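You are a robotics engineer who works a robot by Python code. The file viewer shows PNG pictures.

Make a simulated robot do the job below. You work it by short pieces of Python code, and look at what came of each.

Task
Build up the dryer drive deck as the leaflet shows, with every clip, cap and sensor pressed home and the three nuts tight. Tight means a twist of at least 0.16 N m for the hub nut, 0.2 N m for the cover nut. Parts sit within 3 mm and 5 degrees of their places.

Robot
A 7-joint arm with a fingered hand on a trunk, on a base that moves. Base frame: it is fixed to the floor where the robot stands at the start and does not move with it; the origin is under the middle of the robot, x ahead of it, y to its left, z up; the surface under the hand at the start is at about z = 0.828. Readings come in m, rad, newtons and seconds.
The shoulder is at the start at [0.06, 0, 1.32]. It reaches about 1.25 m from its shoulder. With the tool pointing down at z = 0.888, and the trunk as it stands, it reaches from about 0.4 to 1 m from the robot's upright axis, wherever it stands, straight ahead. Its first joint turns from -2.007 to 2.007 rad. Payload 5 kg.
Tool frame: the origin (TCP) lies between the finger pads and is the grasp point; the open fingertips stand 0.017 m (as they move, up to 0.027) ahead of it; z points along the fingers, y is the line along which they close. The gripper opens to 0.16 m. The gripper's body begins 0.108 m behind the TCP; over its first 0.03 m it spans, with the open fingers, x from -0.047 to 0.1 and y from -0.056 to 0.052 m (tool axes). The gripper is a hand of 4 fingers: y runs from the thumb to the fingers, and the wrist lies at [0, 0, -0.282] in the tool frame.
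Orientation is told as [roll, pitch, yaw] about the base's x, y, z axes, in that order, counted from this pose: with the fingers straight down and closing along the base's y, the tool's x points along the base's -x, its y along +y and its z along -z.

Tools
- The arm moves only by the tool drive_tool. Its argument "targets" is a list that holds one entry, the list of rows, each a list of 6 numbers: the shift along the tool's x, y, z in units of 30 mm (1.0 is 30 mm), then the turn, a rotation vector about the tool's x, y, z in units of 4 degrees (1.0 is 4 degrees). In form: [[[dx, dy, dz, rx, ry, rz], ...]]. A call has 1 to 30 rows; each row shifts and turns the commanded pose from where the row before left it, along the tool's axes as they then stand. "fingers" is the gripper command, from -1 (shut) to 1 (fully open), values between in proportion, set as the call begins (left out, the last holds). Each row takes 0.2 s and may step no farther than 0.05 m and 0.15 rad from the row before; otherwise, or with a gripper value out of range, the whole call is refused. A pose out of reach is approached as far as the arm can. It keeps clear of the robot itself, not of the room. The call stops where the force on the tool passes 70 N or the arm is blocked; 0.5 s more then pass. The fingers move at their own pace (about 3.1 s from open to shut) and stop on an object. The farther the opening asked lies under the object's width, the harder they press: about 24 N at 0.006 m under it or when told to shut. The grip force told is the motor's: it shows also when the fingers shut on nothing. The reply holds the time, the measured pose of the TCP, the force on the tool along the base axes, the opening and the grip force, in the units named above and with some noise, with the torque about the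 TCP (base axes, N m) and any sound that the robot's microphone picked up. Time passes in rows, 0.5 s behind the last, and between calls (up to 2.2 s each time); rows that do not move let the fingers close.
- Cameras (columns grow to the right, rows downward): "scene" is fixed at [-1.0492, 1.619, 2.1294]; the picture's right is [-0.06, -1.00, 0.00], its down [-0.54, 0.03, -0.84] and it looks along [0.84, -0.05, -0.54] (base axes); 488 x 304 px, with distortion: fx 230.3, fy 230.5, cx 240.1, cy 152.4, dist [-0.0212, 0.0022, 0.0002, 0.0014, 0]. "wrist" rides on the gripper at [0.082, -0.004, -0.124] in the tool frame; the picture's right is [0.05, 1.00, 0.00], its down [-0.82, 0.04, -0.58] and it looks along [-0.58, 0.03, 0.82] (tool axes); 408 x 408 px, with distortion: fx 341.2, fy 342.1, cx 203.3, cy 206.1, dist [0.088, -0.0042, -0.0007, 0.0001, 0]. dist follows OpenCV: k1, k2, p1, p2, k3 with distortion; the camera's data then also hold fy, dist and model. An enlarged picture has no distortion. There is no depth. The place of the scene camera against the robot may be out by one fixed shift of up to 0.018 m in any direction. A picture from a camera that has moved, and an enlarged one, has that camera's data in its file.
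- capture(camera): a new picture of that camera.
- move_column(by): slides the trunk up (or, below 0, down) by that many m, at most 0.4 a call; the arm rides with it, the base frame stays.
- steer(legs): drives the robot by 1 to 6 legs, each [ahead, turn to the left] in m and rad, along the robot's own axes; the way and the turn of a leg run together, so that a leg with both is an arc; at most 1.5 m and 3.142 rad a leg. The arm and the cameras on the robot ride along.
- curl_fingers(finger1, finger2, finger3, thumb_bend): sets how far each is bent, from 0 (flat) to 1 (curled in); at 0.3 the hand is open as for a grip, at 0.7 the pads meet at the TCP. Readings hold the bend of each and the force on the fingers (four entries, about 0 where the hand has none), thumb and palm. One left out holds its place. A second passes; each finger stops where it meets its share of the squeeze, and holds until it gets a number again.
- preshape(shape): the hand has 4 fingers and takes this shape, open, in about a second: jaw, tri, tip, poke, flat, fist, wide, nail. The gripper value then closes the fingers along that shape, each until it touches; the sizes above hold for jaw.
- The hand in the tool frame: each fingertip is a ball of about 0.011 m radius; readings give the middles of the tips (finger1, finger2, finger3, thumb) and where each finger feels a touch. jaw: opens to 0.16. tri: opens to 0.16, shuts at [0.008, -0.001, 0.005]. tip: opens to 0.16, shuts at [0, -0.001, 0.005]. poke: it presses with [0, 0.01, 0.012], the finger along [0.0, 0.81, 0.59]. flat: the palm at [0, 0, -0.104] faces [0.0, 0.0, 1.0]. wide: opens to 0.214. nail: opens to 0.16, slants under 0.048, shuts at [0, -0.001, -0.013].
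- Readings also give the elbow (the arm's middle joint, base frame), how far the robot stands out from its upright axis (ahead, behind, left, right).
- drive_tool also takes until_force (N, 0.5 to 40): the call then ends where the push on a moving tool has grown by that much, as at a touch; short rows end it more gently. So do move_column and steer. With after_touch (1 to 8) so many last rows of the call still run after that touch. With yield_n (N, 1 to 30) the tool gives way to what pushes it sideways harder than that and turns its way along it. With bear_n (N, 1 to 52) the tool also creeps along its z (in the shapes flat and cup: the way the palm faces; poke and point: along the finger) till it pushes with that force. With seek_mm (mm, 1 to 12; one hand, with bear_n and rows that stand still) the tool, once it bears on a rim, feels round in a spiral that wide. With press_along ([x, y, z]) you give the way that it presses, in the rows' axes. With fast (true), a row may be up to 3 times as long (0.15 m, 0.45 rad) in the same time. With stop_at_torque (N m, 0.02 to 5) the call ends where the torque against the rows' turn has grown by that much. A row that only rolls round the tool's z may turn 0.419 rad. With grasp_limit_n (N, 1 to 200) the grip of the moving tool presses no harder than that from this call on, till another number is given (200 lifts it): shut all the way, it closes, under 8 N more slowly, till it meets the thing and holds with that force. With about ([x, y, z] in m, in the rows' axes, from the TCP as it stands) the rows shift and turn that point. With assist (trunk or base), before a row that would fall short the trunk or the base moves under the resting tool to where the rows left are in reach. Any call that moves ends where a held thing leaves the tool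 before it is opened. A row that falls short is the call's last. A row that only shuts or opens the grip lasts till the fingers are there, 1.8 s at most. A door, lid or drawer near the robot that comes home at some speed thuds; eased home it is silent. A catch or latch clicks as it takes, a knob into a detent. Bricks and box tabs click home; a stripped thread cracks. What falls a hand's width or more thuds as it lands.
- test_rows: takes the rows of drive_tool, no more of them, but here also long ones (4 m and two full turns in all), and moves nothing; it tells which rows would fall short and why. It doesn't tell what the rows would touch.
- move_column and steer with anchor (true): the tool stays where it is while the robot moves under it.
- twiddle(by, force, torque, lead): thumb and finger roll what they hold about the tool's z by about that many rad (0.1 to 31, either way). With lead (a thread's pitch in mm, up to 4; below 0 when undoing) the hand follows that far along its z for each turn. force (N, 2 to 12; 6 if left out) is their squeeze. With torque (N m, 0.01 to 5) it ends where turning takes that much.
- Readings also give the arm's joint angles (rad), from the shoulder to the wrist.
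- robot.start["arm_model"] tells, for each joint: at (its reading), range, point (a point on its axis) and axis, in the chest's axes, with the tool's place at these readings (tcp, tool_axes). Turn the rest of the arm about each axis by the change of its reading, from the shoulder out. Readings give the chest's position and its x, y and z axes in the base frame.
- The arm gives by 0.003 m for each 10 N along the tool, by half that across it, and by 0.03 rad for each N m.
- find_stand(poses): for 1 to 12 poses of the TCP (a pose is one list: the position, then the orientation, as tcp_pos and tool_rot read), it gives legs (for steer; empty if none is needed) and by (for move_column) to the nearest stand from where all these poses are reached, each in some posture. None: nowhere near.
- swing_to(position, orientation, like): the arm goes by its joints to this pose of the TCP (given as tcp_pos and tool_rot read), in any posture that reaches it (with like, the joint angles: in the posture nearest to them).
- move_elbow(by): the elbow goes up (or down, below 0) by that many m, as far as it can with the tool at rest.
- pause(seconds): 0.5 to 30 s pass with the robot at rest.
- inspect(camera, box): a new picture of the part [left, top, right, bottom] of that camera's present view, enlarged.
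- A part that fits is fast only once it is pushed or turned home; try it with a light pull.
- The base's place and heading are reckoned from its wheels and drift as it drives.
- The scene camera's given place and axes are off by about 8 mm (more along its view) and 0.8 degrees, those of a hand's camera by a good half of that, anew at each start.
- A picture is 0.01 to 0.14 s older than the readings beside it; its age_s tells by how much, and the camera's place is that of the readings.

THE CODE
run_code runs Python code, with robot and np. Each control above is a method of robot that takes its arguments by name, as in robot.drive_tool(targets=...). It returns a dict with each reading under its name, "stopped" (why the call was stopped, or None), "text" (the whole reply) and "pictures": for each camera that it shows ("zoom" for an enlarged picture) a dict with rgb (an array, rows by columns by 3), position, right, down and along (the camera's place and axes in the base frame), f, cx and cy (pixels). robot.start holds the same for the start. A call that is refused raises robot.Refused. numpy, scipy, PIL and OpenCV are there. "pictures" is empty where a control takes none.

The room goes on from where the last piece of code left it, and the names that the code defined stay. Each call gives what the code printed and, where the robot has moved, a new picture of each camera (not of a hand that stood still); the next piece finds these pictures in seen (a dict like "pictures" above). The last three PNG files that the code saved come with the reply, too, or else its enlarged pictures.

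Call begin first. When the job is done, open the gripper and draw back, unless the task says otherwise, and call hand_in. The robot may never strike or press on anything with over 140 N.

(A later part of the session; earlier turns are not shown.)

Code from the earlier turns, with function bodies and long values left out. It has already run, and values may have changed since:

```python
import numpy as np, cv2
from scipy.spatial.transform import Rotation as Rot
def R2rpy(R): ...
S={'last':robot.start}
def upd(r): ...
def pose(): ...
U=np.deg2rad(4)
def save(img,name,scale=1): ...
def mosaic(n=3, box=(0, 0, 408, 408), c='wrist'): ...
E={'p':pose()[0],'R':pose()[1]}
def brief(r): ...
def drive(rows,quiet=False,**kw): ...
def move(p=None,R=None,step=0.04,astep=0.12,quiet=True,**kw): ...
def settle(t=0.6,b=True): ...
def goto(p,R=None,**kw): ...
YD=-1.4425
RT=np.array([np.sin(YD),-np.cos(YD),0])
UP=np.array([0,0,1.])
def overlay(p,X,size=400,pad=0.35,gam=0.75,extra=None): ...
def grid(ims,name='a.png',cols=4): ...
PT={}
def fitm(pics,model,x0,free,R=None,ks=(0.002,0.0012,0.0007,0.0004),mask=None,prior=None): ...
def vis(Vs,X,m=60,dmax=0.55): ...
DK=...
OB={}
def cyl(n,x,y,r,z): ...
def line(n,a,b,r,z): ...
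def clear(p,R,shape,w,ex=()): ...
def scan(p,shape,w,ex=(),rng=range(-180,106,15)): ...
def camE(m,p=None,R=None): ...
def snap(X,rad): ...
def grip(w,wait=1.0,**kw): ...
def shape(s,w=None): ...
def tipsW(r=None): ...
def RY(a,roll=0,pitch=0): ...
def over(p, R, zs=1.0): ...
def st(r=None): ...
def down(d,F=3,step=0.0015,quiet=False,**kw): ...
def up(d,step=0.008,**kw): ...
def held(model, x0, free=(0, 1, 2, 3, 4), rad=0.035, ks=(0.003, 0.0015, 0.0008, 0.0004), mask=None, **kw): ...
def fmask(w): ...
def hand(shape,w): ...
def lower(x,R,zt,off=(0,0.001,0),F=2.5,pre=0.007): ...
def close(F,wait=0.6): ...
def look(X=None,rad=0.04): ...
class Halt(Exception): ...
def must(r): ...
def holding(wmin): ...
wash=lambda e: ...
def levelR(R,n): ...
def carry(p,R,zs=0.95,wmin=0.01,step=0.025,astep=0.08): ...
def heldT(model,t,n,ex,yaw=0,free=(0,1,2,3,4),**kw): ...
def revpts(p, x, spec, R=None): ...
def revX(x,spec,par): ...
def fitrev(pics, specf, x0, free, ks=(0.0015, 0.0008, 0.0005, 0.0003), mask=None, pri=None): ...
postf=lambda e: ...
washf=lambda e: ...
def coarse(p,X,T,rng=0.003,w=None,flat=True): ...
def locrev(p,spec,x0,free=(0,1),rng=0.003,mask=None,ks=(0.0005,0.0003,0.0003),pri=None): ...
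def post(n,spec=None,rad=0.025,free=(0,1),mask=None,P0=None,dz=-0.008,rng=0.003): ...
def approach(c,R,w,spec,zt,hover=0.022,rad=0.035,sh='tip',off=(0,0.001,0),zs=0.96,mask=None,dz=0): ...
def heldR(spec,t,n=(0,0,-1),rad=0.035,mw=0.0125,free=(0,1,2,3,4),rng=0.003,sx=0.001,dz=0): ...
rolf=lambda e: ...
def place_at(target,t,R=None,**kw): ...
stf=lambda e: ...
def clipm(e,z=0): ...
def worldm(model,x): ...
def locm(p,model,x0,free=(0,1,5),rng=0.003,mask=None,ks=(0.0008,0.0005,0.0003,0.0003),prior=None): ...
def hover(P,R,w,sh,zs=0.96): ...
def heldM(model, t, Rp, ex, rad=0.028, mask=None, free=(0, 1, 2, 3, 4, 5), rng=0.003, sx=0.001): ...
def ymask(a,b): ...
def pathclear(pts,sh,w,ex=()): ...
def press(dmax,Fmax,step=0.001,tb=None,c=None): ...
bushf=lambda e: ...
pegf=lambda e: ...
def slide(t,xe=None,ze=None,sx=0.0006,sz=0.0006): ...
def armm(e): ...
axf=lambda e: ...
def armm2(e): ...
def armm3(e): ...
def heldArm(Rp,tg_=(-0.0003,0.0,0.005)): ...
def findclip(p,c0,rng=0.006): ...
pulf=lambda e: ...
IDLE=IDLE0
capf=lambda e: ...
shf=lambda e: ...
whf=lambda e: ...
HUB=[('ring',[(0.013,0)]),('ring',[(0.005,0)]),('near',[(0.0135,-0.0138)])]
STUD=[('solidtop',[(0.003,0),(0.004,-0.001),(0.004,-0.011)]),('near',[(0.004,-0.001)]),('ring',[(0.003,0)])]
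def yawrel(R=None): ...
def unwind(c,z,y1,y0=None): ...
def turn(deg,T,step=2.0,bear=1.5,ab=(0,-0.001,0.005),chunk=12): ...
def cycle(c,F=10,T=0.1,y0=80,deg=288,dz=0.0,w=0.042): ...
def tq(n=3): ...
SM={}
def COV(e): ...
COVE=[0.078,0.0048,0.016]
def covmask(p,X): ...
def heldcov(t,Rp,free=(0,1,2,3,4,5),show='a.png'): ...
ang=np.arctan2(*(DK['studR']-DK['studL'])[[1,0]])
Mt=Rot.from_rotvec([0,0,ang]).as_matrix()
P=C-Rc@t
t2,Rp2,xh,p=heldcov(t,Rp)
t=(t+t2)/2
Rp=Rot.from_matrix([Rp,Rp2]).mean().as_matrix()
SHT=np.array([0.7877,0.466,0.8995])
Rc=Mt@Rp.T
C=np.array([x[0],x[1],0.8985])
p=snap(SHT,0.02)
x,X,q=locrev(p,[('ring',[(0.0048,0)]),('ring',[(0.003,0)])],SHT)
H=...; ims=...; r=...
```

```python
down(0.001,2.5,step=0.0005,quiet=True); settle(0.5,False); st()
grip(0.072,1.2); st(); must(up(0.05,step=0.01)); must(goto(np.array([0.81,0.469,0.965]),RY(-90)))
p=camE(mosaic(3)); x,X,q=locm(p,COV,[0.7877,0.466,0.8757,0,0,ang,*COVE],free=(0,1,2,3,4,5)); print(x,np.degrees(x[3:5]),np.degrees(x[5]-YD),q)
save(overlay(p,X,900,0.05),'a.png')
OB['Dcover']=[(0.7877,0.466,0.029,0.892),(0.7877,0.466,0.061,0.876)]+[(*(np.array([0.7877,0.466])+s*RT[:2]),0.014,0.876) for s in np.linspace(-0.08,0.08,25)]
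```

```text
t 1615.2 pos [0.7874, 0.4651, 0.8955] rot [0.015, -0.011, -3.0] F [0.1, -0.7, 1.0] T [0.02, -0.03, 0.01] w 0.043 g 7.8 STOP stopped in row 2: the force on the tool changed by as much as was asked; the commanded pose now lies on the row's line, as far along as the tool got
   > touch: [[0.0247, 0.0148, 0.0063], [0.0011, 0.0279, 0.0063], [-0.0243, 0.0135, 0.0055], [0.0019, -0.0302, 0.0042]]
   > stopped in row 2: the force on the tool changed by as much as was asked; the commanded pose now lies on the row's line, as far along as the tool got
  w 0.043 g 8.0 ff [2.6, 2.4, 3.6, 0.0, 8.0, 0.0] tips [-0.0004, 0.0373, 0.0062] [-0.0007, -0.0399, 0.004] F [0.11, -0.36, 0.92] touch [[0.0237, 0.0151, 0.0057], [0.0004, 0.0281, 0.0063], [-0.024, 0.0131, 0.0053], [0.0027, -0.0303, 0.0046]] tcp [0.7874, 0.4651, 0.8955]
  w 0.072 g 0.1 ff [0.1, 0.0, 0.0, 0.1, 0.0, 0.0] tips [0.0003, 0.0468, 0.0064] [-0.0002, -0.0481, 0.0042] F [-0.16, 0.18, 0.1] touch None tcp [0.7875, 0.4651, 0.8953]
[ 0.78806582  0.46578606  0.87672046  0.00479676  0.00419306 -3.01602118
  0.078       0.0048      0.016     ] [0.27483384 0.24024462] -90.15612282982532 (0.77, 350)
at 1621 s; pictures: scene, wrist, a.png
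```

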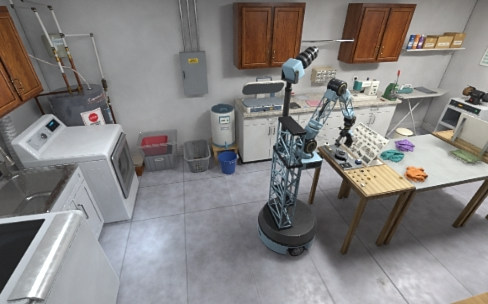

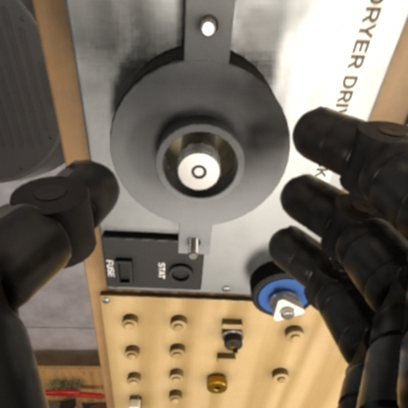

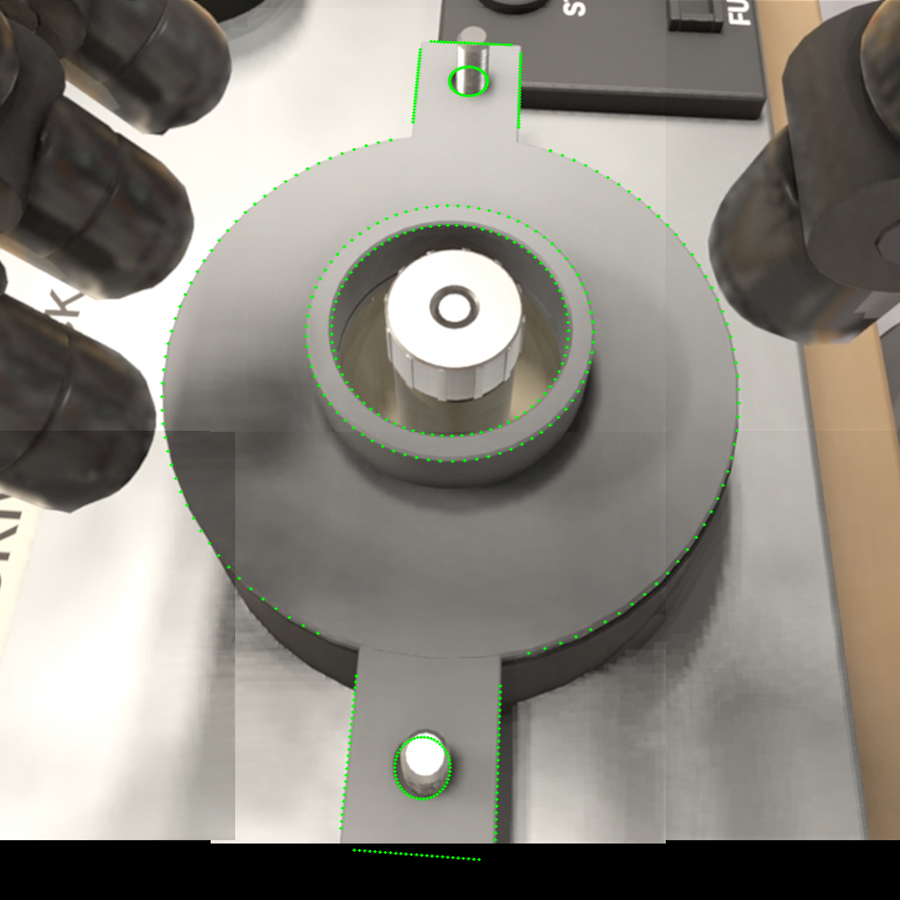

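```python
print(IDLE, HUB, PT['nut1'],PT['nut2'])
for n_ in('nut1','nut2'):
    print(n_); scan([*PT[n_][:2],0.847],'tip',0.042,ex=[n_],rng=range(-180,106,15))
for n_ in('studR','studL'):
    for z in(0.898,0.890):
        print(n_,z); scan([*DK[n_][:2],z],'tip',0.027,ex=['D'+n_],rng=range(-240,121,15))
print([ (j['range']) for j in robot.start['arm_model']['joints']] if 'joints' in robot.start['arm_model'] else robot.start['arm_model'])
```

```text
[(0.116, -0.008), (0.107, -0.002), (0.097, 0.004)] [('ring', [(0.013, 0)]), ('ring', [(0.005, 0)]), ('near', [(0.0135, -0.0138)])] [0.43440243 0.37419865 0.84212864 0.         0.         0.
 0.01294366 0.00475603] [0.41727551 0.08272518 0.84232103 0.         0.         0.
 0.01286547 0.00423986]
nut1
-180:2.4 blk2/thumb | -165:3.9 blk2/thumb | -150:9.6 blk2/thumb | -135:12.6 peg_st1/thumb | -120:5.6 peg_st1/thumb | -105:1.8 peg_st1/thumb | -90:-4.2 peg_rol2/f1 | -75:8.5 peg_st1/thumb | -60:-5.0 peg_rol2/f3 | -45:6.6 peg_rol2/f3 | -30:-12.0 stat/f1 | -15:-10.7 stat/f1 | 0:-4.9 stat/f3 | 15:-12.0 stat/f3 | 30:-0.8 peg_red2/f1 | 45:2.0 peg1/f1 | 60:-3.3 peg_red2/f3 | 75:-5.5 peg2/f1 | 90:0.8 fuse/f1 | 105:-12.0 fuse/f1
nut2
-180:184.0 peg_rol2/thumb | -165:171.7 peg_rol2/thumb | -150:158.6 peg_rol2/thumb | -135:147.8 peg_rol2/thumb | -120:141.6 peg_rol2/thumb | -105:140.7 peg_rol2/thumb | -90:145.5 peg_rol2/thumb | -75:154.8 leaflet/cam | -60:154.6 leaflet/cam | -45:162.5 leaflet/cam | -30:166.4 peg_rol2/cam | -15:166.6 peg_rol2/cam | 0:150.0 leaflet/f1 | 15:126.6 peg_rol2/f1 | 30:97.2 peg_rol2/f1 | 45:75.9 peg_rol2/f1 | 60:71.1 peg_rol2/f1 | 75:73.5 peg_rol2/f3 | 90:72.4 peg_rol2/f3 | 105:89.7 peg_rol2/f3
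studR 0.898
-240:6.5 Dcover/thumb | -225:5.0 Dcover/thumb | -210:5.0 Dcover/thumb | -195:5.0 Dcover/thumb | -180:5.0 Dcover/thumb | -165:5.0 Dcover/thumb | -150:-3.8 DpostR/f1 | -135:-2.3 DpostR/f1 | -120:-1.9 DpostR/f3 | -105:-4.4 DpostR/f3 | -90:8.3 Dcover/f2 | -75:7.8 Dcover/f2 | -60:6.6 Dcover/f2 | -45:5.1 Dcover/f2 | -30:-9.2 Dcover/f1 | -15:-10.0 Dcover/f1 | 0:-5.2 Dcover/f1 | 15:-10.0 Dcover/f3 | 30:-9.3 Dcover/f3 | 45:5.1 Dcover/f2 | 60:6.5 Dcover/f2 | 75:7.7 Dcover/f2 | 90:8.1 Dcover/f2 | 105:7.8 Dcover/f2 | 120:6.5 Dcover/thumb
studR 0.89
-240:-0.4 Dcover/thumb | -225:-2.9 Dcover/thumb | -210:-3.0 Dcover/thumb | -195:-3.0 Dcover/thumb | -180:-3.0 Dcover/thumb | -165:-3.0 Dcover/thumb | -150:-11.0 DpostR/f1 | -135:-8.1 DpostR/f1 | -120:-7.3 DpostR/f3 | -105:-11.0 DpostR/f3 | -90:2.4 Dcover/f2 | -75:1.7 Dcover/f2 | -60:-0.1 Dcover/f2 | -45:-2.8 Dcover/f2 | -30:-10.0 Dcover/f1 | -15:-12.0 Dcover/f1 | 0:-5.5 Dcover/f1 | 15:-12.0 Dcover/f3 | 30:-10.2 Dcover/f3 | 45:-2.8 Dcover/f2 | 60:-0.3 Dcover/f2 | 75:1.5 Dcover/f2 | 90:2.2 Dcover/f2 | 105:1.7 Dcover/f2 | 120:-0.4 Dcover/thumb
studL 0.898
-240:6.6 Dcover/f2 | -225:5.1 Dcover/f2 | -210:-9.2 Dcover/f1 | -195:-10.0 Dcover/f1 | -180:-5.1 Dcover/f1 | -165:-10.0 Dcover/f3 | -150:-9.3 Dcover/f3 | -135:5.1 Dcover/f2 | -120:6.5 Dcover/f2 | -105:7.7 Dcover/f2 | -90:8.2 Dcover/f2 | -75:7.9 Dcover/f2 | -60:6.5 Dcover/thumb | -45:5.0 Dcover/thumb | -30:5.0 Dcover/thumb | -15:5.0 Dcover/thumb | 0:5.0 Dcover/thumb | 15:5.0 Dcover/thumb | 30:4.9 Daxle/f3 | 45:5.0 Dcover/thumb | 60:6.5 Dcover/thumb | 75:7.9 Dcover/f2 | 90:8.2 Dcover/f2 | 105:7.8 Dcover/f2 | 120:6.6 Dcover/f2
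studL 0.89
-240:-0.2 Dcover/f2 | -225:-2.8 Dcover/f2 | -210:-10.1 Dcover/f1 | -195:-12.0 Dcover/f1 | -180:-5.4 Dcover/f1 | -165:-12.0 Dcover/f3 | -150:-10.1 Dcover/f3 | -135:-2.8 Dcover/f2 | -120:-0.2 Dcover/f2 | -105:1.6 Dcover/f2 | -90:2.2 Dcover/f2 | -75:1.8 Dcover/f2 | -60:-0.5 Dcover/thumb | -45:-2.9 Dcover/thumb | -30:-3.0 Dcover/thumb | -15:-3.0 Dcover/thumb | 0:-3.0 Dcover/thumb | 15:-3.0 Dcover/thumb | 30:-3.0 Dcover/thumb | 45:-3.0 Dcover/thumb | 60:-0.5 Dcover/thumb | 75:1.9 Dcover/f2 | 90:2.3 Dcover/f2 | 105:1.6 Dcover/f2 | 120:-0.2 Dcover/f2
{'at': [-0.40195, 0.56461, 0.34296, 1.99805, -0.31084, 0.62884, -0.62151], 'range': [[-1.95477, 1.95477], [-0.31416, 2.70526], [-2.56563, 2.56563], [0.03491, 2.56563], [-2.86234, 2.86234], [-2.00713, 2.00713], [-3.00197, 3.00197]], 'point': [[0.0599, -0.0003, -0.0999], [0.0599, -0.0003, 0.0001], [0.1336, 0.031, 0.1266], [0.3316, 0.131, 0.4001], [0.4123, 0.2208, 0.305], [0.5196, 0.3707, 0.0517], [0.5196, 0.3707, -0.0183]], 'axis': [[0.0001, 0.0002, -1.0], [-0.3913, 0.9203, 0.0002], [0.4924, 0.2092, 0.8449], [-0.6299, 0.7555, 0.1801], [0.3426, 0.4784, -0.8086], [-0.813, 0.5823, 0.0001], [0.0001, 0.0002, -1.0]], 'slides': [False, False, False, False, False, False, False], 'tcp': [0.5196, 0.3708, -0.23], 'tool_axes': [[-1.0, 0.0, -0.0001], [0.0, 1.0, 0.0002], [0.0001, 0.0002, -1.0]]}
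at 1621 s; pictures: none, as the robot has not moved
```

```python
must(move([0.5,0.40,0.97],RY(-45),step=0.04))
Rg=RY(-30,1.2)
BN=[('ring',[(0.013,0)]),('ring',[(0.0048,0)]),('near',[(0.0135,-0.0138)])]
x,p,X,q=approach([*PT['nut2'][:2],0.842],Rg,0.040,BN,0.847,hover=0.022,rad=0.03)
grid([overlay(p,X)]); xn=x.copy()
```

```text
off [ 0.49 -0.69  0.  ] (0.83, 86) w 0.0402 q [0.442, 1.079, 0.225, 1.028, -0.208, 1.051, -1.265]
at 1633 s; pictures: scene, wrist, a.png
```

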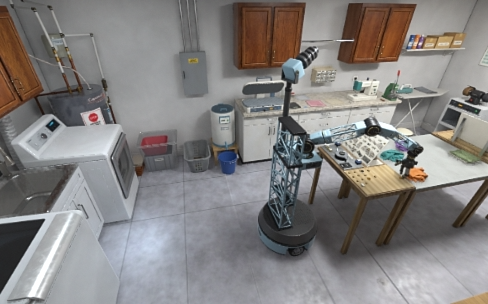

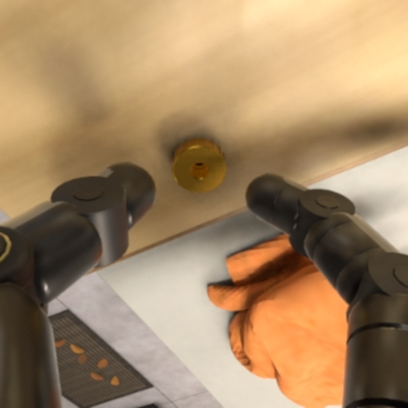

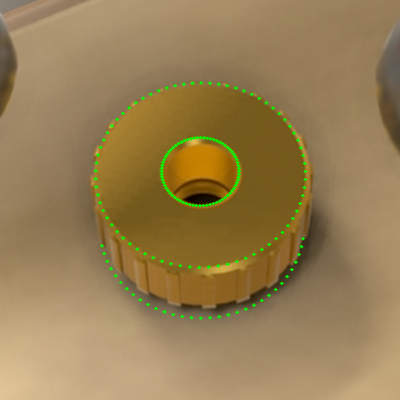

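```python
grip(0.036,0.8)
r=lower(xn,Rg,0.845,off=(-0.0005,0.001,0))
up(0.0004); close(5,0.8)
up(0.008,step=0.002); settle(0.8,False); st()
t0=E['R'].T@(np.array([xn[0],xn[1],0.850])-E['p']); print(t0)
BN=[('ring',[(0.013,0)]),('ring',[(0.0048,0)]),('near',[(0.0135,-0.0098)])]
t,n,x,p,X=heldR(BN,t0,E['R'].T@UP,rad=0.025,mw=0.011); grid([overlay(p,X)])
```

```text
t 1638.9 pos [0.4189, 0.0806, 0.8477] rot [0.018, -0.001, -1.967] F [0.2, 0.5, 1.0] T [0.0, 0.06, -0.01] w 0.0358 g 0.1 STOP stopped in row 7: the force on the tool changed by as much as was asked; the commanded pose now lies on the row's line, as far along as the tool got
   > touch: [-, -, -, [0.0012, -0.0339, 0.0202]]
   > stopped in row 7: the force on the tool changed by as much as was asked; the commanded pose now lies on the row's line, as far along as the tool got
  w 0.0358 g 0.1 ff [0.0, 0.0, 0.1, 0.1, 1.9, 0.0] tips [0.0003, 0.0277, 0.0066] [0.0, -0.0307, 0.0038] F [0.2, 0.5, 1.0] touch [None, None, None, [0.0012, -0.0339, 0.0202]] tcp [0.4189, 0.0806, 0.8477]
  w 0.0216 g 5.7 ff [0.0, 4.6, 0.0, 0.1, 5.1, 0.0] tips [0.0002, 0.0217, 0.0067] [-0.0003, -0.0228, 0.0037] F [-0.37, 0.06, 0.8] touch [None, [-0.0013, 0.0143, 0.0061], None, [0.0013, -0.0138, 0.0056]] tcp [0.4188, 0.0805, 0.8478]
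  w 0.0217 g 5.0 ff [0.0, 4.4, 0.0, 0.1, 4.4, 0.0] tips [0.0002, 0.0217, 0.0067] [-0.0003, -0.0228, 0.0037] F [0.23, 0.32, -0.59] touch [None, [-0.001, 0.0138, 0.0057], None, [0.0008, -0.0124, 0.0043]] tcp [0.4162, 0.0805, 0.856]
[ 0.00088796 -0.00172756  0.00606515]
  held at [0.1  0.46 5.89] normal(tool) [-0.007  0.042 -0.999] tilt deg 2.4 (0.83, 81)
at 1644 s; pictures: scene, wrist, a.png
```

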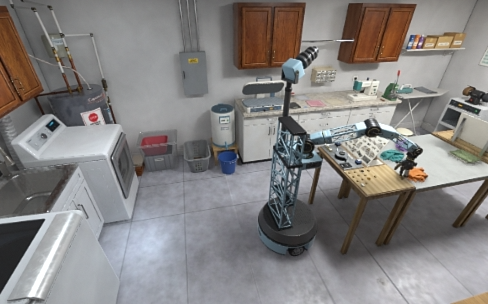

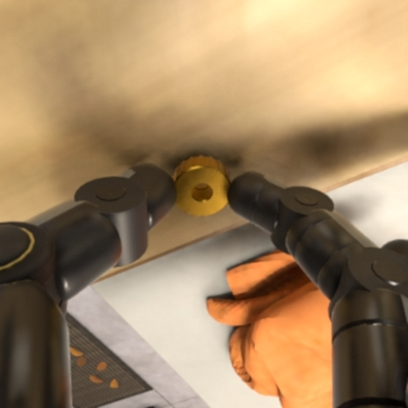

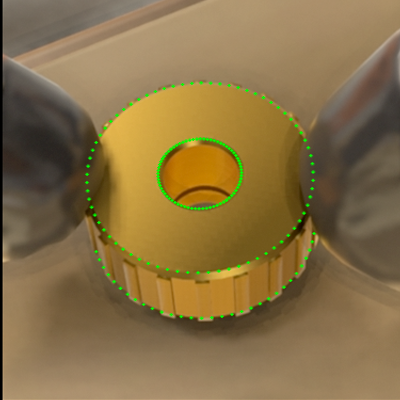

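```python
for k in range(2):
    settle(4,False); st(); t,n,x,p,X=heldR(BN,t,n,rad=0.025,mw=0.011)
grid([overlay(p,X)])
```

```text
w 0.0214 g 5.0 ff [0.0, 4.8, 0.0, 0.1, 4.8, 0.0] tips [0.0002, 0.0217, 0.0067] [-0.0003, -0.0228, 0.0037] F [0.0, -0.02, -0.62] touch [None, [-0.0012, 0.0144, 0.0063], None, [0.0013, -0.0131, 0.0052]] tcp [0.4162, 0.0805, 0.8561]
  held at [-0.01  0.4   6.1 ] normal(tool) [-0.006  0.041 -0.999] tilt deg 2.4 (0.78, 81)
  w 0.0214 g 4.7 ff [0.0, 4.8, 0.0, 0.0, 4.8, 0.0] tips [0.0002, 0.0217, 0.0067] [-0.0003, -0.0228, 0.0037] F [0.01, 0.07, -0.48] touch [None, [-0.0009, 0.0141, 0.0064], None, [0.0012, -0.0128, 0.0052]] tcp [0.4162, 0.0805, 0.856]
  held at [-0.14  0.42  6.35] normal(tool) [-0.003  0.041 -0.999] tilt deg 2.3 (0.77, 88)
at 1652 s; pictures: scene, wrist, a.png
```

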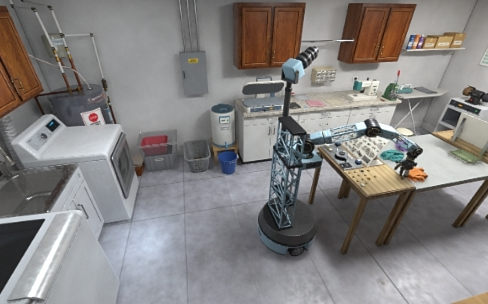

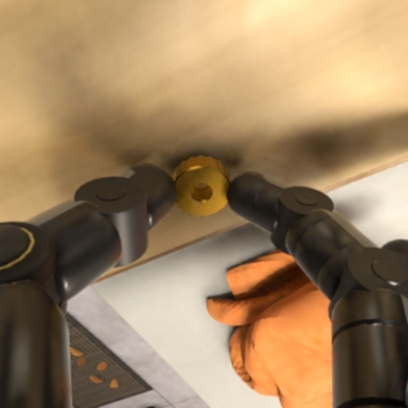

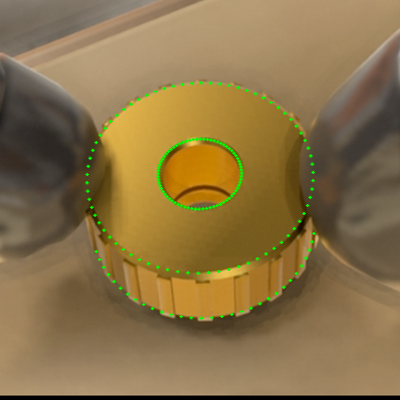

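```python
r=down(0.010,2.5,step=0.001); grip(0.040,1.0); st(); must(up(0.02,step=0.008))
cn=np.array([xn[0],xn[1],0.842])
Rg=RY(-30,0.0)
shape('nail'); grip(0.040,1.0)
must(goto(np.array([cn[0],cn[1],0.855])+Rg@[0,0.002,0],Rg,step=0.01))
p=snap(cn,0.03); x,X,q=locrev(p,BN,cn); print(x,q); xn=x.copy(); ims=[overlay(p,X)]
r=lower(xn,Rg,0.825,off=(0,0.002,0)); up(0.0015); settle(0.5,False); st(); print(S['last']['fingertips'])
ims.append(cv2.resize(look(cn,0.03),(400,400))); grid(ims)
```

```text
t 1654.7 pos [0.4184, 0.0803, 0.8466] rot [0.019, -0.002, -1.965] F [0.6, 0.2, 0.7] T [0.01, -0.01, 0.01] w 0.0215 g 5.3 STOP stopped in row 10: the force on the tool changed by as much as was asked; the commanded pose now lies on the row's line, as far along as the tool got
   > touch: [-, [-0.0012, 0.0134, 0.0061], -, [0.0011, -0.014, 0.0053]]
   > stopped in row 10: the force on the tool changed by as much as was asked; the commanded pose now lies on the row's line, as far along as the tool got
  w 0.0395 g 0.1 ff [0.0, 0.0, 0.1, 0.0, 0.6, 0.0] tips [0.0006, 0.0314, 0.0069] [0.0, -0.0322, 0.0048] F [-0.07, 0.11, 0.15] touch [None, None, None, [0.0017, -0.0361, 0.0189]] tcp [0.4183, 0.0803, 0.8465]
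[0.41883664 0.07985001 0.842      0.         0.        ] (0.8, 103)
t 1670.8 pos [0.4193, 0.0793, 0.8275] rot [-0.001, 0.003, -1.964] F [-0.7, -0.5, 1.5] T [0.01, -0.01, 0.02] w 0.0395 g 0.0 STOP stopped in row 7: the force on the tool changed by as much as was asked; the commanded pose now lies on the row's line, as far along as the tool got
   > touch: [-, [-0.0029, 0.0243, -0.0012], -, -]
   > stopped in row 7: the force on the tool changed by as much as was asked; the commanded pose now lies on the row's line, as far along as the tool got
  w 0.0395 g 0.0 ff [0.1, 1.4, 0.0, 0.0, 0.0, 0.0] tips [-0.0001, 0.0299, -0.0117] [0.0006, -0.0327, -0.0145] F [-0.7, -0.5, 1.5] touch [None, [-0.0029, 0.0243, -0.0012], None, None] tcp [0.4193, 0.0793, 0.8275]
  w 0.0396 g 0.0 ff [0.1, 0.0, 0.0, 0.1, 0.0, 0.0] tips [-0.0002, 0.031, -0.0109] [0.0006, -0.0327, -0.0145] F [0.06, -0.2, 0.42] touch None tcp [0.4202, 0.079, 0.8284]
[[0.0299, 0.1254, -0.015], [-0.0002, 0.031, -0.0109], [-0.0308, 0.1247, -0.0154], [0.0006, -0.0327, -0.0145]]
at 1672 s; pictures: scene, wrist, a.png
```

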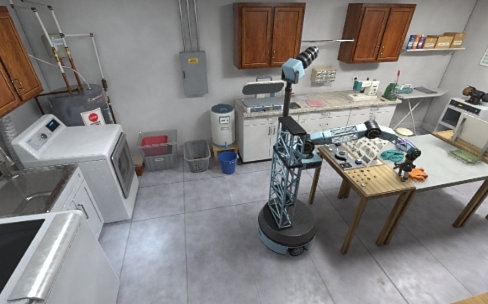

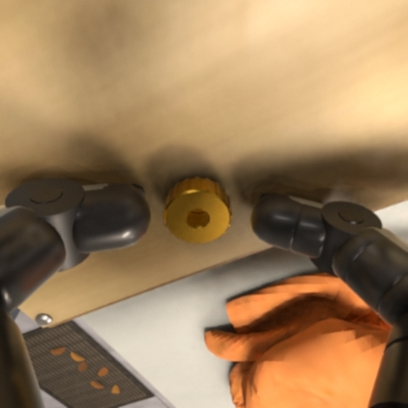

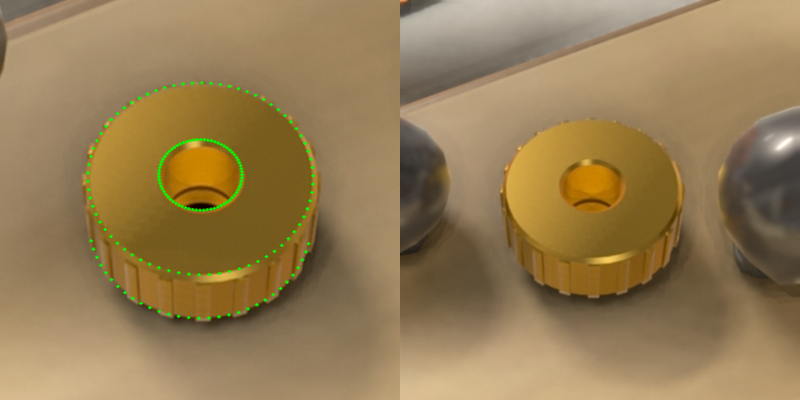

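```python
up(0.002); Rg=RY(-30,2.5); move(E['p'],Rg); grip(0.034,0.8)
r=down(0.006,2.5,step=0.0007); st(); up(0.0006); 
close(5,0.8); print(S['last']['fingertips'])
up(0.008,step=0.002); settle(0.8,False); st()
t0=E['R'].T@(np.array([xn[0],xn[1],0.850])-E['p']); print(t0)
t,n,x,p,X=heldR(BN,t0,E['R'].T@UP,rad=0.025,mw=0.011)
for k in range(2):
    settle(4,False); st(); t,n,x,p,X=heldR(BN,t,n,rad=0.025,mw=0.011)
grid([overlay(p,X)])
```

```text
t 1676.6 pos [0.4202, 0.0797, 0.8272] rot [0.037, -0.002, -1.964] F [-0.3, 0.6, 1.6] T [0.04, 0.02, 0.0] w 0.0349 g 0.0 STOP stopped in row 7: the force on the tool changed by as much as was asked; the commanded pose now lies on the row's line, as far along as the tool got
   > touch: [-, -, -, [-0.0003, -0.0298, -0.002]]
   > stopped in row 7: the force on the tool changed by as much as was asked; the commanded pose now lies on the row's line, as far along as the tool got
  w 0.0349 g 0.0 ff [0.0, 0.0, 0.0, 0.0, 1.6, 0.0] tips [-0.0006, 0.0278, -0.012] [0.0, -0.0299, -0.0137] F [-0.3, 0.6, 1.6] touch [None, None, None, [-0.0003, -0.0298, -0.002]] tcp [0.4202, 0.0797, 0.8272]
  w 0.0214 g 4.9 ff [2.9, 4.0, 0.0, 0.1, 3.9, 0.0] tips [0.0001, 0.0205, -0.0106] [0.0001, -0.0255, -0.0137] F [1.15, -0.36, 2.52] touch [[0.0302, 0.1066, 0.0068], [-0.0013, 0.0125, -0.0119], None, [0.0015, -0.0139, -0.0122]] tcp [0.4215, 0.0786, 0.828]
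[[0.03, 0.1071, -0.0027], [0.0001, 0.0205, -0.0106], [-0.03, 0.1014, 0.0011], [0.0001, -0.0255, -0.0137]]
  w 0.0213 g 5.4 ff [0.0, 4.0, 0.1, 0.0, 4.0, 0.0] tips [0.0001, 0.0205, -0.0106] [0.0001, -0.0255, -0.0137] F [-0.16, -0.39, -0.36] touch [None, [-0.0005, 0.0124, -0.0126], None, [0.0016, -0.0144, -0.0135]] tcp [0.4208, 0.079, 0.8366]
[-0.00038658 -0.00069534 -0.01424389]
  held at [ -0.57  -0.75 -12.4 ] normal(tool) [ 0.004  0.054 -0.999] tilt deg 3.1 (0.83, 87)
  w 0.0216 g 5.0 ff [0.0, 4.7, 0.0, 0.0, 4.7, 0.0] tips [0.0, 0.0196, -0.0111] [0.0001, -0.0255, -0.0137] F [-0.12, 0.09, -0.46] touch [None, [-0.0016, 0.0117, -0.012], None, [0.0008, -0.0141, -0.013]] tcp [0.4208, 0.079, 0.8366]
  held at [ -0.31  -0.9  -12.98] normal(tool) [ 0.005  0.048 -0.999] tilt deg 2.8 (0.84, 79)
  w 0.0216 g 5.3 ff [0.0, 4.8, 0.1, 0.1, 4.7, 0.1] tips [0.0, 0.0196, -0.0111] [0.0001, -0.0255, -0.0137] F [0.14, 0.01, -0.46] touch [None, [-0.0005, 0.0113, -0.0116], None, [0.0011, -0.0143, -0.013]] tcp [0.4208, 0.079, 0.8366]
  held at [ -0.36  -0.91 -12.9 ] normal(tool) [ 0.004  0.045 -0.999] tilt deg 2.6 (0.8, 85)
at 1690 s; pictures: scene, wrist, a.png
```

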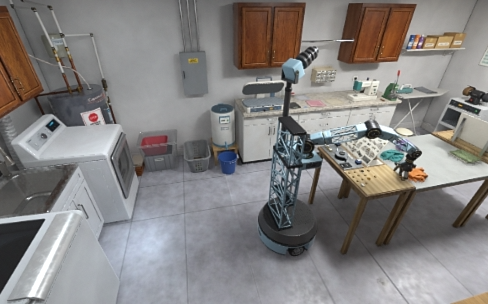

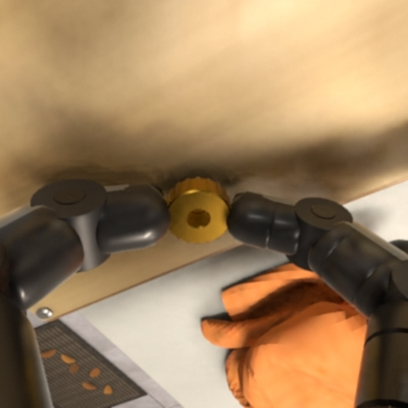

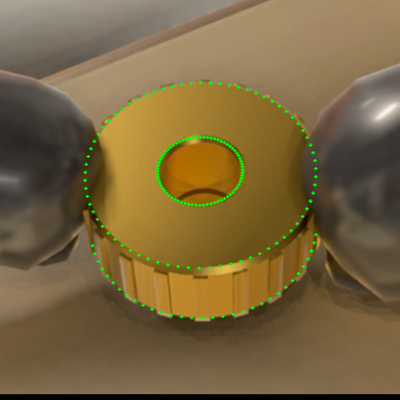

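```python
def nutto(nm,ya,t,n,via,spec=BN):
    Rn=levelR(RY(ya),n)
    must(move([*E['p'][:2],0.935],step=0.015)); holding(0.019)
    for v,a in via: must(move([*v,0.935],levelR(RY(a),n),step=0.025,astep=0.07)); holding(0.019)
    s=DK[nm]; P=np.array([s[0],s[1],0.893+0.014+0.014])-Rn@t
    must(move([P[0],P[1],0.935],Rn,step=0.025,astep=0.07)); holding(0.019); must(goto(P,Rn,step=0.008)); st()
    t,n,x,p,X=heldR(spec,t,n,rad=0.025,mw=0.011); im=overlay(p,X)
    return t,n,im
t,n,im=nutto('studL',-90,t,n,[((0.43,0.42),-60)])
grid([im,cv2.resize(look(DK['studL'],0.035),(400,400))]); OB.pop('nut2')
```

```text
  w 0.0215 g 5.0 ff [0.0, 4.5, 0.0, 0.0, 4.5, 0.0] tips [0.0, 0.0196, -0.0111] [0.0001, -0.0255, -0.0137] F [-0.16, 0.01, -0.55] touch [None, [-0.0008, 0.0114, -0.0122], None, [0.0011, -0.0143, -0.013]] tcp [0.8659, 0.4747, 0.9078]
  held at [ -0.22  -0.89 -13.51] normal(tool) [ 0.003  0.053 -0.999] tilt deg 3.0 (0.88, 74)
at 1701 s; pictures: scene, wrist, a.png
```

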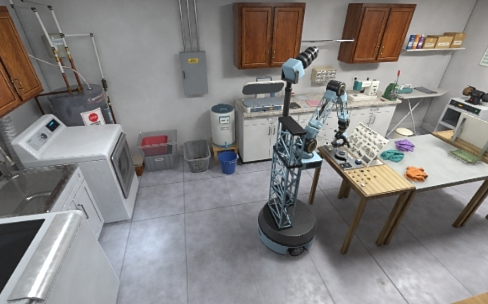

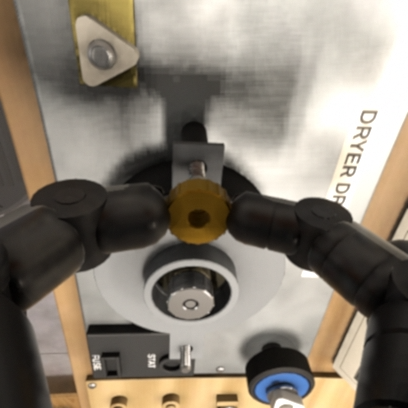

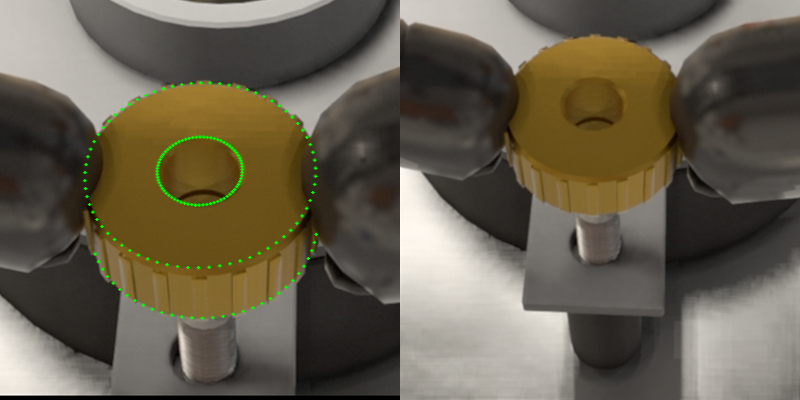

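```python
up(0.015,step=0.008); settle(0.6,False)
c,p,X=post('studL',STUD,0.022,dz=-0.004); ims=[overlay(p,X)]
t,n,x,p,X=heldR(BN,t,n,rad=0.025,mw=0.011); t=slide(t,ze=-0.013); print(t)
ims.append(overlay(p,X)); grid(ims)
```

```text
studL off [-0.73 -0.22  0.  ] (0.86, 124)
  held at [ -0.27  -0.96 -13.51] normal(tool) [ 0.013  0.051 -0.999] tilt deg 3.0 (0.87, 83)
[-0.00065519 -0.00094172 -0.013     ]
at 1702 s; pictures: scene, wrist, a.png
```

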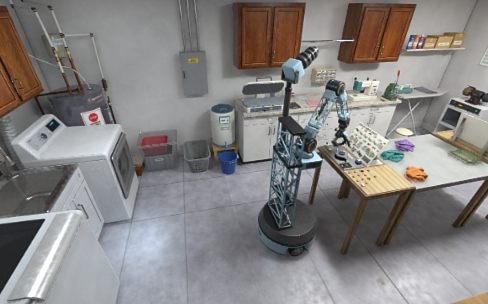

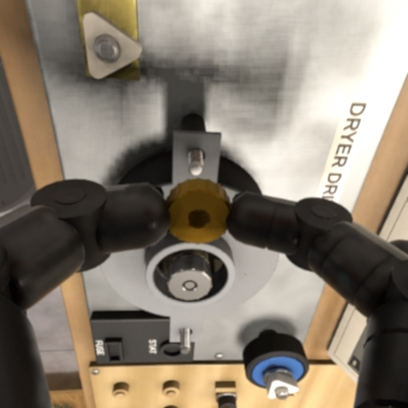

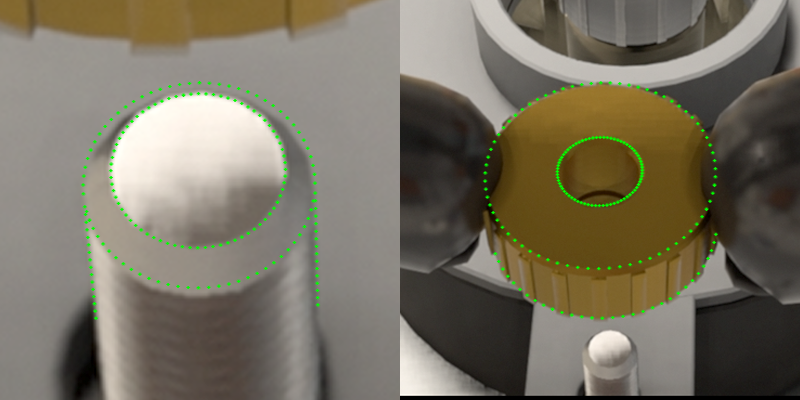

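```python
t=np.array([-0.0004,-0.00095,-0.0133]); tb=t-0.014*np.array([0.004,0.05,-0.9987])
Rn=levelR(RY(-90),np.array([0.005,0.05,-0.9987]))
place_at(c+[0,0,0.003],tb,Rn,step=0.006); st()
r=down(0.018,2.5,step=0.001); settle(0.6,False); st(); print('nut bottom',E['p']+E['R']@tb)
grid([look(E['p']+E['R']@t-[0,0,0.008],0.03)])
```

```text
w 0.0215 g 5.1 ff [0.0, 4.5, 0.0, 0.0, 4.6, 0.1] tips [0.0, 0.0196, -0.0111] [0.0001, -0.0255, -0.0137] F [0.35, -0.17, -0.6] touch [None, [-0.0007, 0.0128, -0.0117], None, [0.0015, -0.0138, -0.0125]] tcp [0.8655, 0.4752, 0.8968]
t 1708.3 pos [0.8655, 0.4754, 0.8808] rot [0.054, 0.005, -3.01] F [-1.0, -0.1, -0.2] T [0.02, 0.01, 0.0] w 0.0214 g 4.8 STOP stopped in row 17: the force on the tool changed by as much as was asked; the commanded pose now lies on the row's line, as far along as the tool got
   > touch: [-, [-0.001, 0.0119, -0.0122], -, [0.0018, -0.014, -0.0129]]
   > stopped in row 17: the force on the tool changed by as much as was asked; the commanded pose now lies on the row's line, as far along as the tool got
  w 0.0214 g 4.9 ff [0.0, 4.9, 0.0, 0.1, 4.2, 0.0] tips [0.0004, 0.0212, -0.0116] [0.0001, -0.0255, -0.0137] F [-0.55, -0.61, -1.79] touch [None, [-0.0006, 0.0125, -0.0118], None, [0.001, -0.0137, -0.0133]] tcp [0.8655, 0.4754, 0.8808]
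nut bottom [0.86484486 0.47694265 0.88003428]
at 1709 s; pictures: scene, wrist, a.png
```

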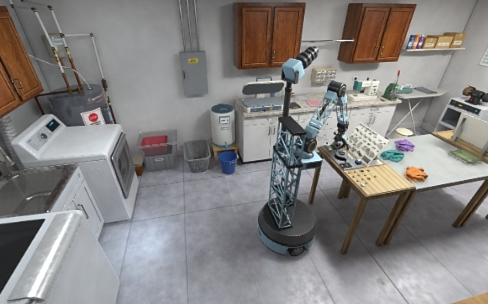

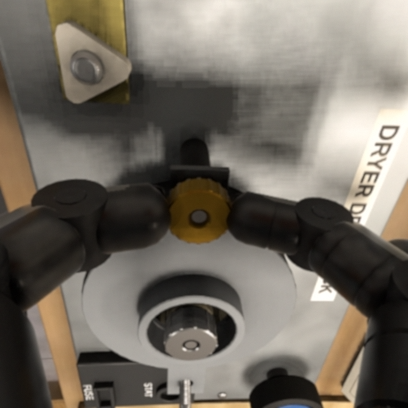

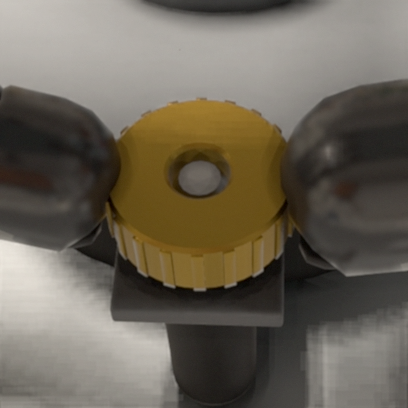

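```python
grip(0.044,1.0); st(); must(up(0.04,step=0.01)); shape('tip'); grip(0.040,1.0)
Rg=RY(-90,1.2); cL=np.array([0.865,0.4760,0.8945])
must(goto(np.array([cL[0],cL[1],0.910])+Rg@[0,0.001,0],Rg,step=0.01))
p=snap(cL,0.025); x,X,q=locrev(p,BN,cL,free=(0,1)); print(x,q); ims=[overlay(p,X)]
P=np.array([cL[0],x[1],0.8955])+Rg@[0,0.001,0]; move([P[0],P[1],E['p'][2]]); r=down(E['p'][2]-P[2],3,step=0.002); grip(0.032,0.8)
r=upd(robot.twiddle(by=6.28,force=6,torque=0.08,lead=1.25)); brief(r); E['p']=pose()[0]; st()
ims+=[cv2.resize(look(cL-[0,0,0.008],0.03),(400,400))]; grid(ims)
```

```text
w 0.046 g 0.0 ff [0.0, 0.1, 0.0, 0.0, 0.0, 0.0] tips [-0.0001, 0.0324, -0.0118] [-0.0006, -0.0353, -0.0137] F [-0.28, -0.14, -0.05] touch None tcp [0.8666, 0.4755, 0.8811]
[0.86588975 0.47602024 0.8945     0.         0.        ] (0.77, 94)
t 1722.4 pos [0.8644, 0.4739, 0.8968] rot [0.022, 0.003, -3.01] F [0.1, 0.4, 0.3] T [0.02, 0.0, 0.01] w 0.0388 g 0.1  
t 1751.1 pos [0.866, 0.4755, 0.8946] rot [0.018, 0.02, 2.327] F [0.1, -0.6, 0.3] T [0.0, -0.01, 0.01] w 0.0325 g 0.2 STOP the twist at the wrist rose to the torque asked for
   > mean force: [-0.22, 0.24, 0.25]
   > fingers rolled: 2.513
   > strokes: 4
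   > stopped: the twist at the wrist rose to the torque asked for
  w 0.0325 g 0.2 ff [0.0, 0.0, 0.0, 0.0, 0.0, 0.0] tips [-0.0004, 0.0271, 0.0065] [-0.0004, -0.0302, 0.0036] F [-0.22, 0.24, 0.25] touch None tcp [0.866, 0.4755, 0.8946]
at 1751 s; pictures: scene, wrist, a.png
```

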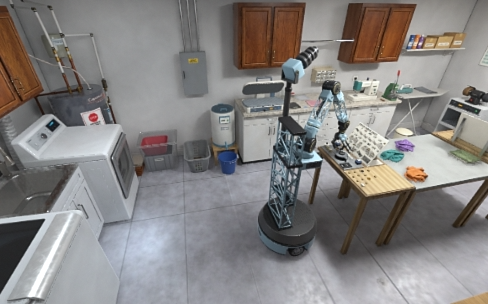

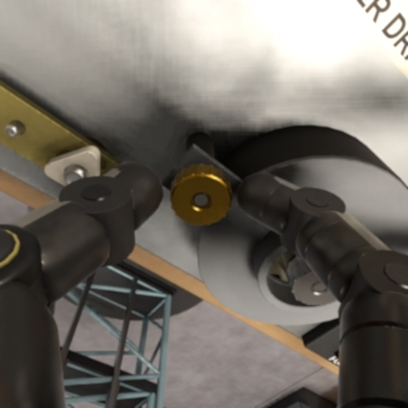

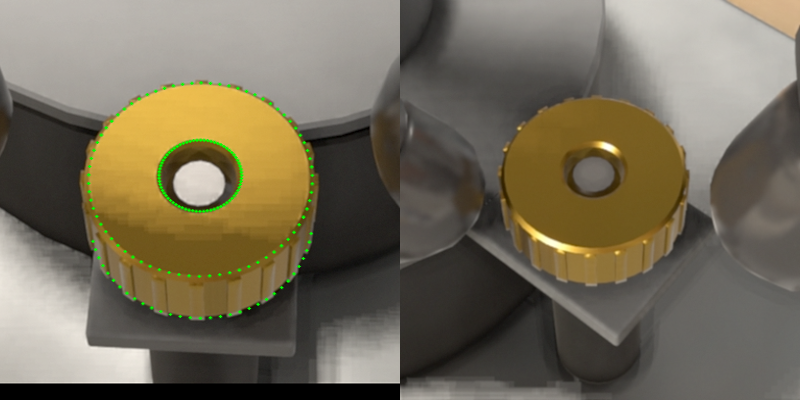

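```python
E['p'],E['R']=pose(); print(yawrel(), S['last']['fingertips'])
grip(0.040,0.8); must(up(0.02,step=0.008))
unwind(cL,0.915,-90); settle()
print(OB['Daxle'],OB['Dcover'][:2])
for z in(0.897,): scan([*cL[:2],z],'tip',0.027,ex=['DstudL'],rng=range(-145,111,5))
grid([look(np.array([0.82,0.47,0.88]),0.08),look(cL-[0,0,0.008],0.03)])
```

```text
-144.02355912543618 [[0.0296, 0.1235, -0.0134], [-0.0004, 0.0271, 0.0065], [-0.0296, 0.1237, -0.0141], [-0.0004, -0.0302, 0.0036]]
[(np.float64(0.9869), np.float64(0.5368), 0.005, 0.888), (np.float64(0.9869), np.float64(0.5368), 0.009, 0.854), (np.float64(0.9869), np.float64(0.5368), 0.0255, 0.874), (np.float64(0.9869), np.float64(0.5368), 0.009, 0.892)] [(0.7877, 0.466, 0.029, 0.892), (0.7877, 0.466, 0.061, 0.876)]
-145:-4.7 Dcover/f3 | -140:1.4 Dcover/f3 | -135:4.1 Dcover/f2 | -130:4.5 Dcover/f2 | -125:5.0 Dcover/f3 | -120:5.6 Dcover/f2 | -115:6.1 Dcover/f2 | -110:6.6 Dcover/f2 | -105:6.9 Dcover/f2 | -100:7.1 Dcover/f2 | -95:7.3 Dcover/f2 | -90:7.3 Dcover/f2 | -85:7.2 Dcover/f2 | -80:7.1 Dcover/f2 | -75:7.0 Dcover/f2 | -70:6.9 Dcover/f2 | -65:6.7 Dcover/thumb | -60:5.6 Dcover/thumb | -55:4.8 Dcover/thumb | -50:4.3 Dcover/thumb | -45:4.0 Dcover/thumb | -40:4.0 Dcover/thumb | -35:4.0 Dcover/thumb | -30:4.0 Dcover/thumb | -25:4.0 Dcover/thumb | -20:4.0 Dcover/thumb | -15:4.0 Dcover/thumb | -10:4.0 Dcover/thumb | -5:4.0 Dcover/thumb | 0:4.0 Dcover/thumb | 5:3.0 Daxle/f1 | 10:4.0 Dcover/thumb | 15:4.0 Dcover/thumb | 20:4.0 Dcover/thumb | 25:4.0 Dcover/thumb | 30:4.0 Daxle/f3 | 35:3.1 Daxle/f3 | 40:4.0 Dcover/thumb | 45:4.0 Dcover/thumb | 50:4.3 Dcover/thumb | 55:4.8 Dcover/thumb | 60:5.6 Dcover/thumb | 65:6.7 Dcover/thumb | 70:7.0 Dcover/f2 | 75:7.1 Dcover/f2 | 80:7.2 Dcover/f2 | 85:7.3 Dcover/f2 | 90:7.4 Dcover/f2 | 95:7.3 Dcover/f2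 | 100:7.1 Dcover/f2 | 105:6.9 Dcover/f2 | 110:6.6 Dcover/f2
at 1757 s; pictures: scene, wrist, a.png
```

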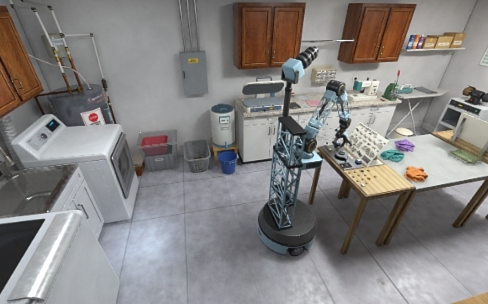

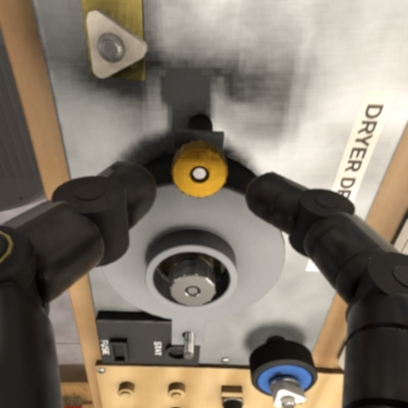

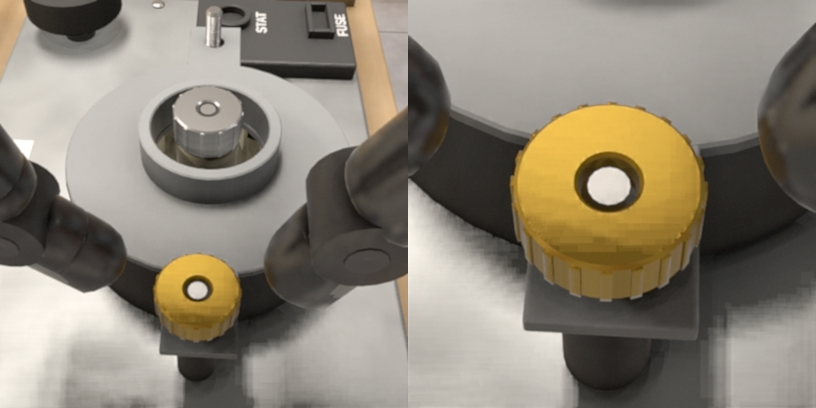

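```python
def arc(c,y0,y1,z0,z1,da,roll=1.2,off=0.0005):
    n=max(1,int(np.ceil(abs(y1-y0)/da)));rows=[];p,R=E['p'].copy(),E['R'].copy()
    for a,z in zip(np.linspace(y0,y1,n+1)[1:],np.linspace(z0,z1,n+1)[1:]):
        Rn=RY(a,roll);pn=np.array([c[0],c[1],z])+RY(a)@np.array([0,off,0])
        d=R.T@(pn-p)/0.03; w=Rot.from_matrix(R.T@Rn).as_rotvec()/U
        rows.append([*d,*w]);p,R=pn,Rn
    return rows
def stroke(c,z,y0,y1,F=5,T=0.1,da=5,w=0.036):
    grip(w,0.5); ya=yawrel()
    must(drive(arc(c,ya,y0,E['p'][2],z,7.5),quiet=True,until_force=6) if False else drive(arc(c,ya,y0,E['p'][2],z,7.5),quiet=True))
    r=settle(0.5); 
    drive(arc(c,y0,y0,z,z,5),quiet=True)
    drive([[0]*6]*5,fingers=-1,grasp_limit_n=F,quiet=True); r0=settle(0.5,False)
    r=drive(arc(c,y0,y1,z,z-0.00125*(y0-y1)/360,da),quiet=True,stop_at_torque=T)
    L=S['last']; print('  yaw %.0f'%yawrel(),'z',L['tcp_pos'][2],'w',r0['width'],L['width'],'F',L['ft_force'],'T',L['ft_torque'][2],'ff',L['finger forces'],'touch',L['touch'][1],L['touch'][3])
    return r
cL=np.array([0.8652,0.4758,0.894])
must(goto(np.array([cL[0],cL[1],0.905]),RY(-90,1.2),step=0.005)); down(0.008,3,step=0.002,quiet=True)
for k in range(3):
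    r=stroke(cL,0.897,-8,-128)
    if r['stopped']: break
grid([look(cL-[0,0,0.008],0.03)])
```

```text
yaw -128 z 0.8978 w 0.0232 0.0224 F [-1.2, 1.5, 0.4] T 0.01 ff [0.0, 4.4, 0.1, 0.0, 4.0, 0.0] touch [0.0009, 0.0134, 0.0064] [0.0001, -0.0132, 0.0047]
  yaw -128 z 0.8978 w 0.0212 0.0213 F [-1.2, -1.2, -0.2] T 0.0 ff [0.0, 6.4, 0.0, 0.0, 4.5, 0.0] touch [0.0004, 0.0148, 0.0056] [-0.0006, -0.0122, 0.0043]
  yaw -128 z 0.8974 w 0.0209 0.0207 F [-2.3, -2.2, -0.1] T 0.03 ff [0.0, 6.7, 0.0, 0.0, 3.7, 0.0] touch [-0.0011, 0.0137, 0.0067] [0.0004, -0.0117, 0.0047]
at 1802 s; pictures: scene, wrist, a.png
```

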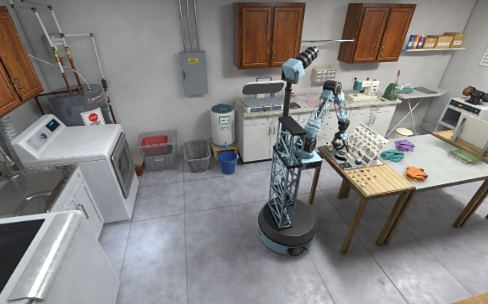

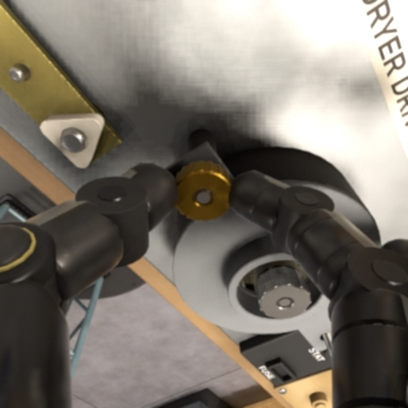

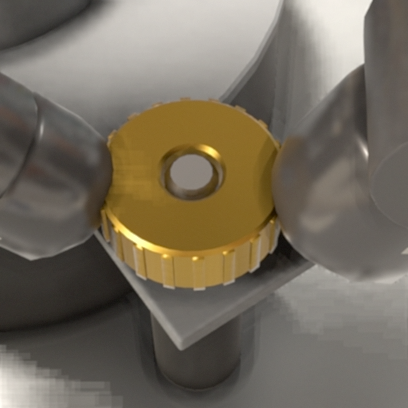

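```python
cL=np.array([0.8649,0.4755,0.893])
for k in range(5):
    r=stroke(cL,0.8962,-8,-128)
    if r['stopped']: break
grid([look(cL-[0,0,0.008],0.03)])
```

```text
yaw -128 z 0.8975 w 0.0228 0.0212 F [0.1, -2.9, -0.2] T 0.02 ff [0.0, 5.9, 0.1, 0.0, 2.5, 0.0] touch [-0.0023, 0.0125, 0.0062] [-0.0024, -0.0137, 0.005]
  yaw -128 z 0.8962 w 0.0226 0.0226 F [0.7, -3.9, -0.1] T 0.02 ff [0.1, 6.2, 0.0, 0.0, 3.2, 0.0] touch [0.0002, 0.0146, 0.0058] [0.0013, -0.0114, 0.0041]
  yaw -128 z 0.8967 w 0.0232 0.0225 F [0.3, -3.4, -0.5] T 0.05 ff [0.0, 6.2, 0.0, 0.0, 1.8, 0.1] touch [-0.0017, 0.0144, 0.0069] [-0.0021, -0.013, 0.0053]
  yaw -128 z 0.8966 w 0.0228 0.0229 F [-1.7, -5.7, 0.1] T 0.02 ff [0.1, 6.8, 0.1, 0.0, 1.2, 0.0] touch [-0.0001, 0.0133, 0.0068] [-0.0001, -0.0132, 0.0054]
  yaw -128 z 0.8967 w 0.0238 0.0224 F [2.1, -5.1, -0.1] T 0.01 ff [0.1, 5.8, 0.0, 0.1, 2.7, 0.0] touch [-0.0018, 0.0132, 0.0063] [-0.0028, -0.0132, 0.0052]
at 1879 s; pictures: scene, wrist, a.png
```

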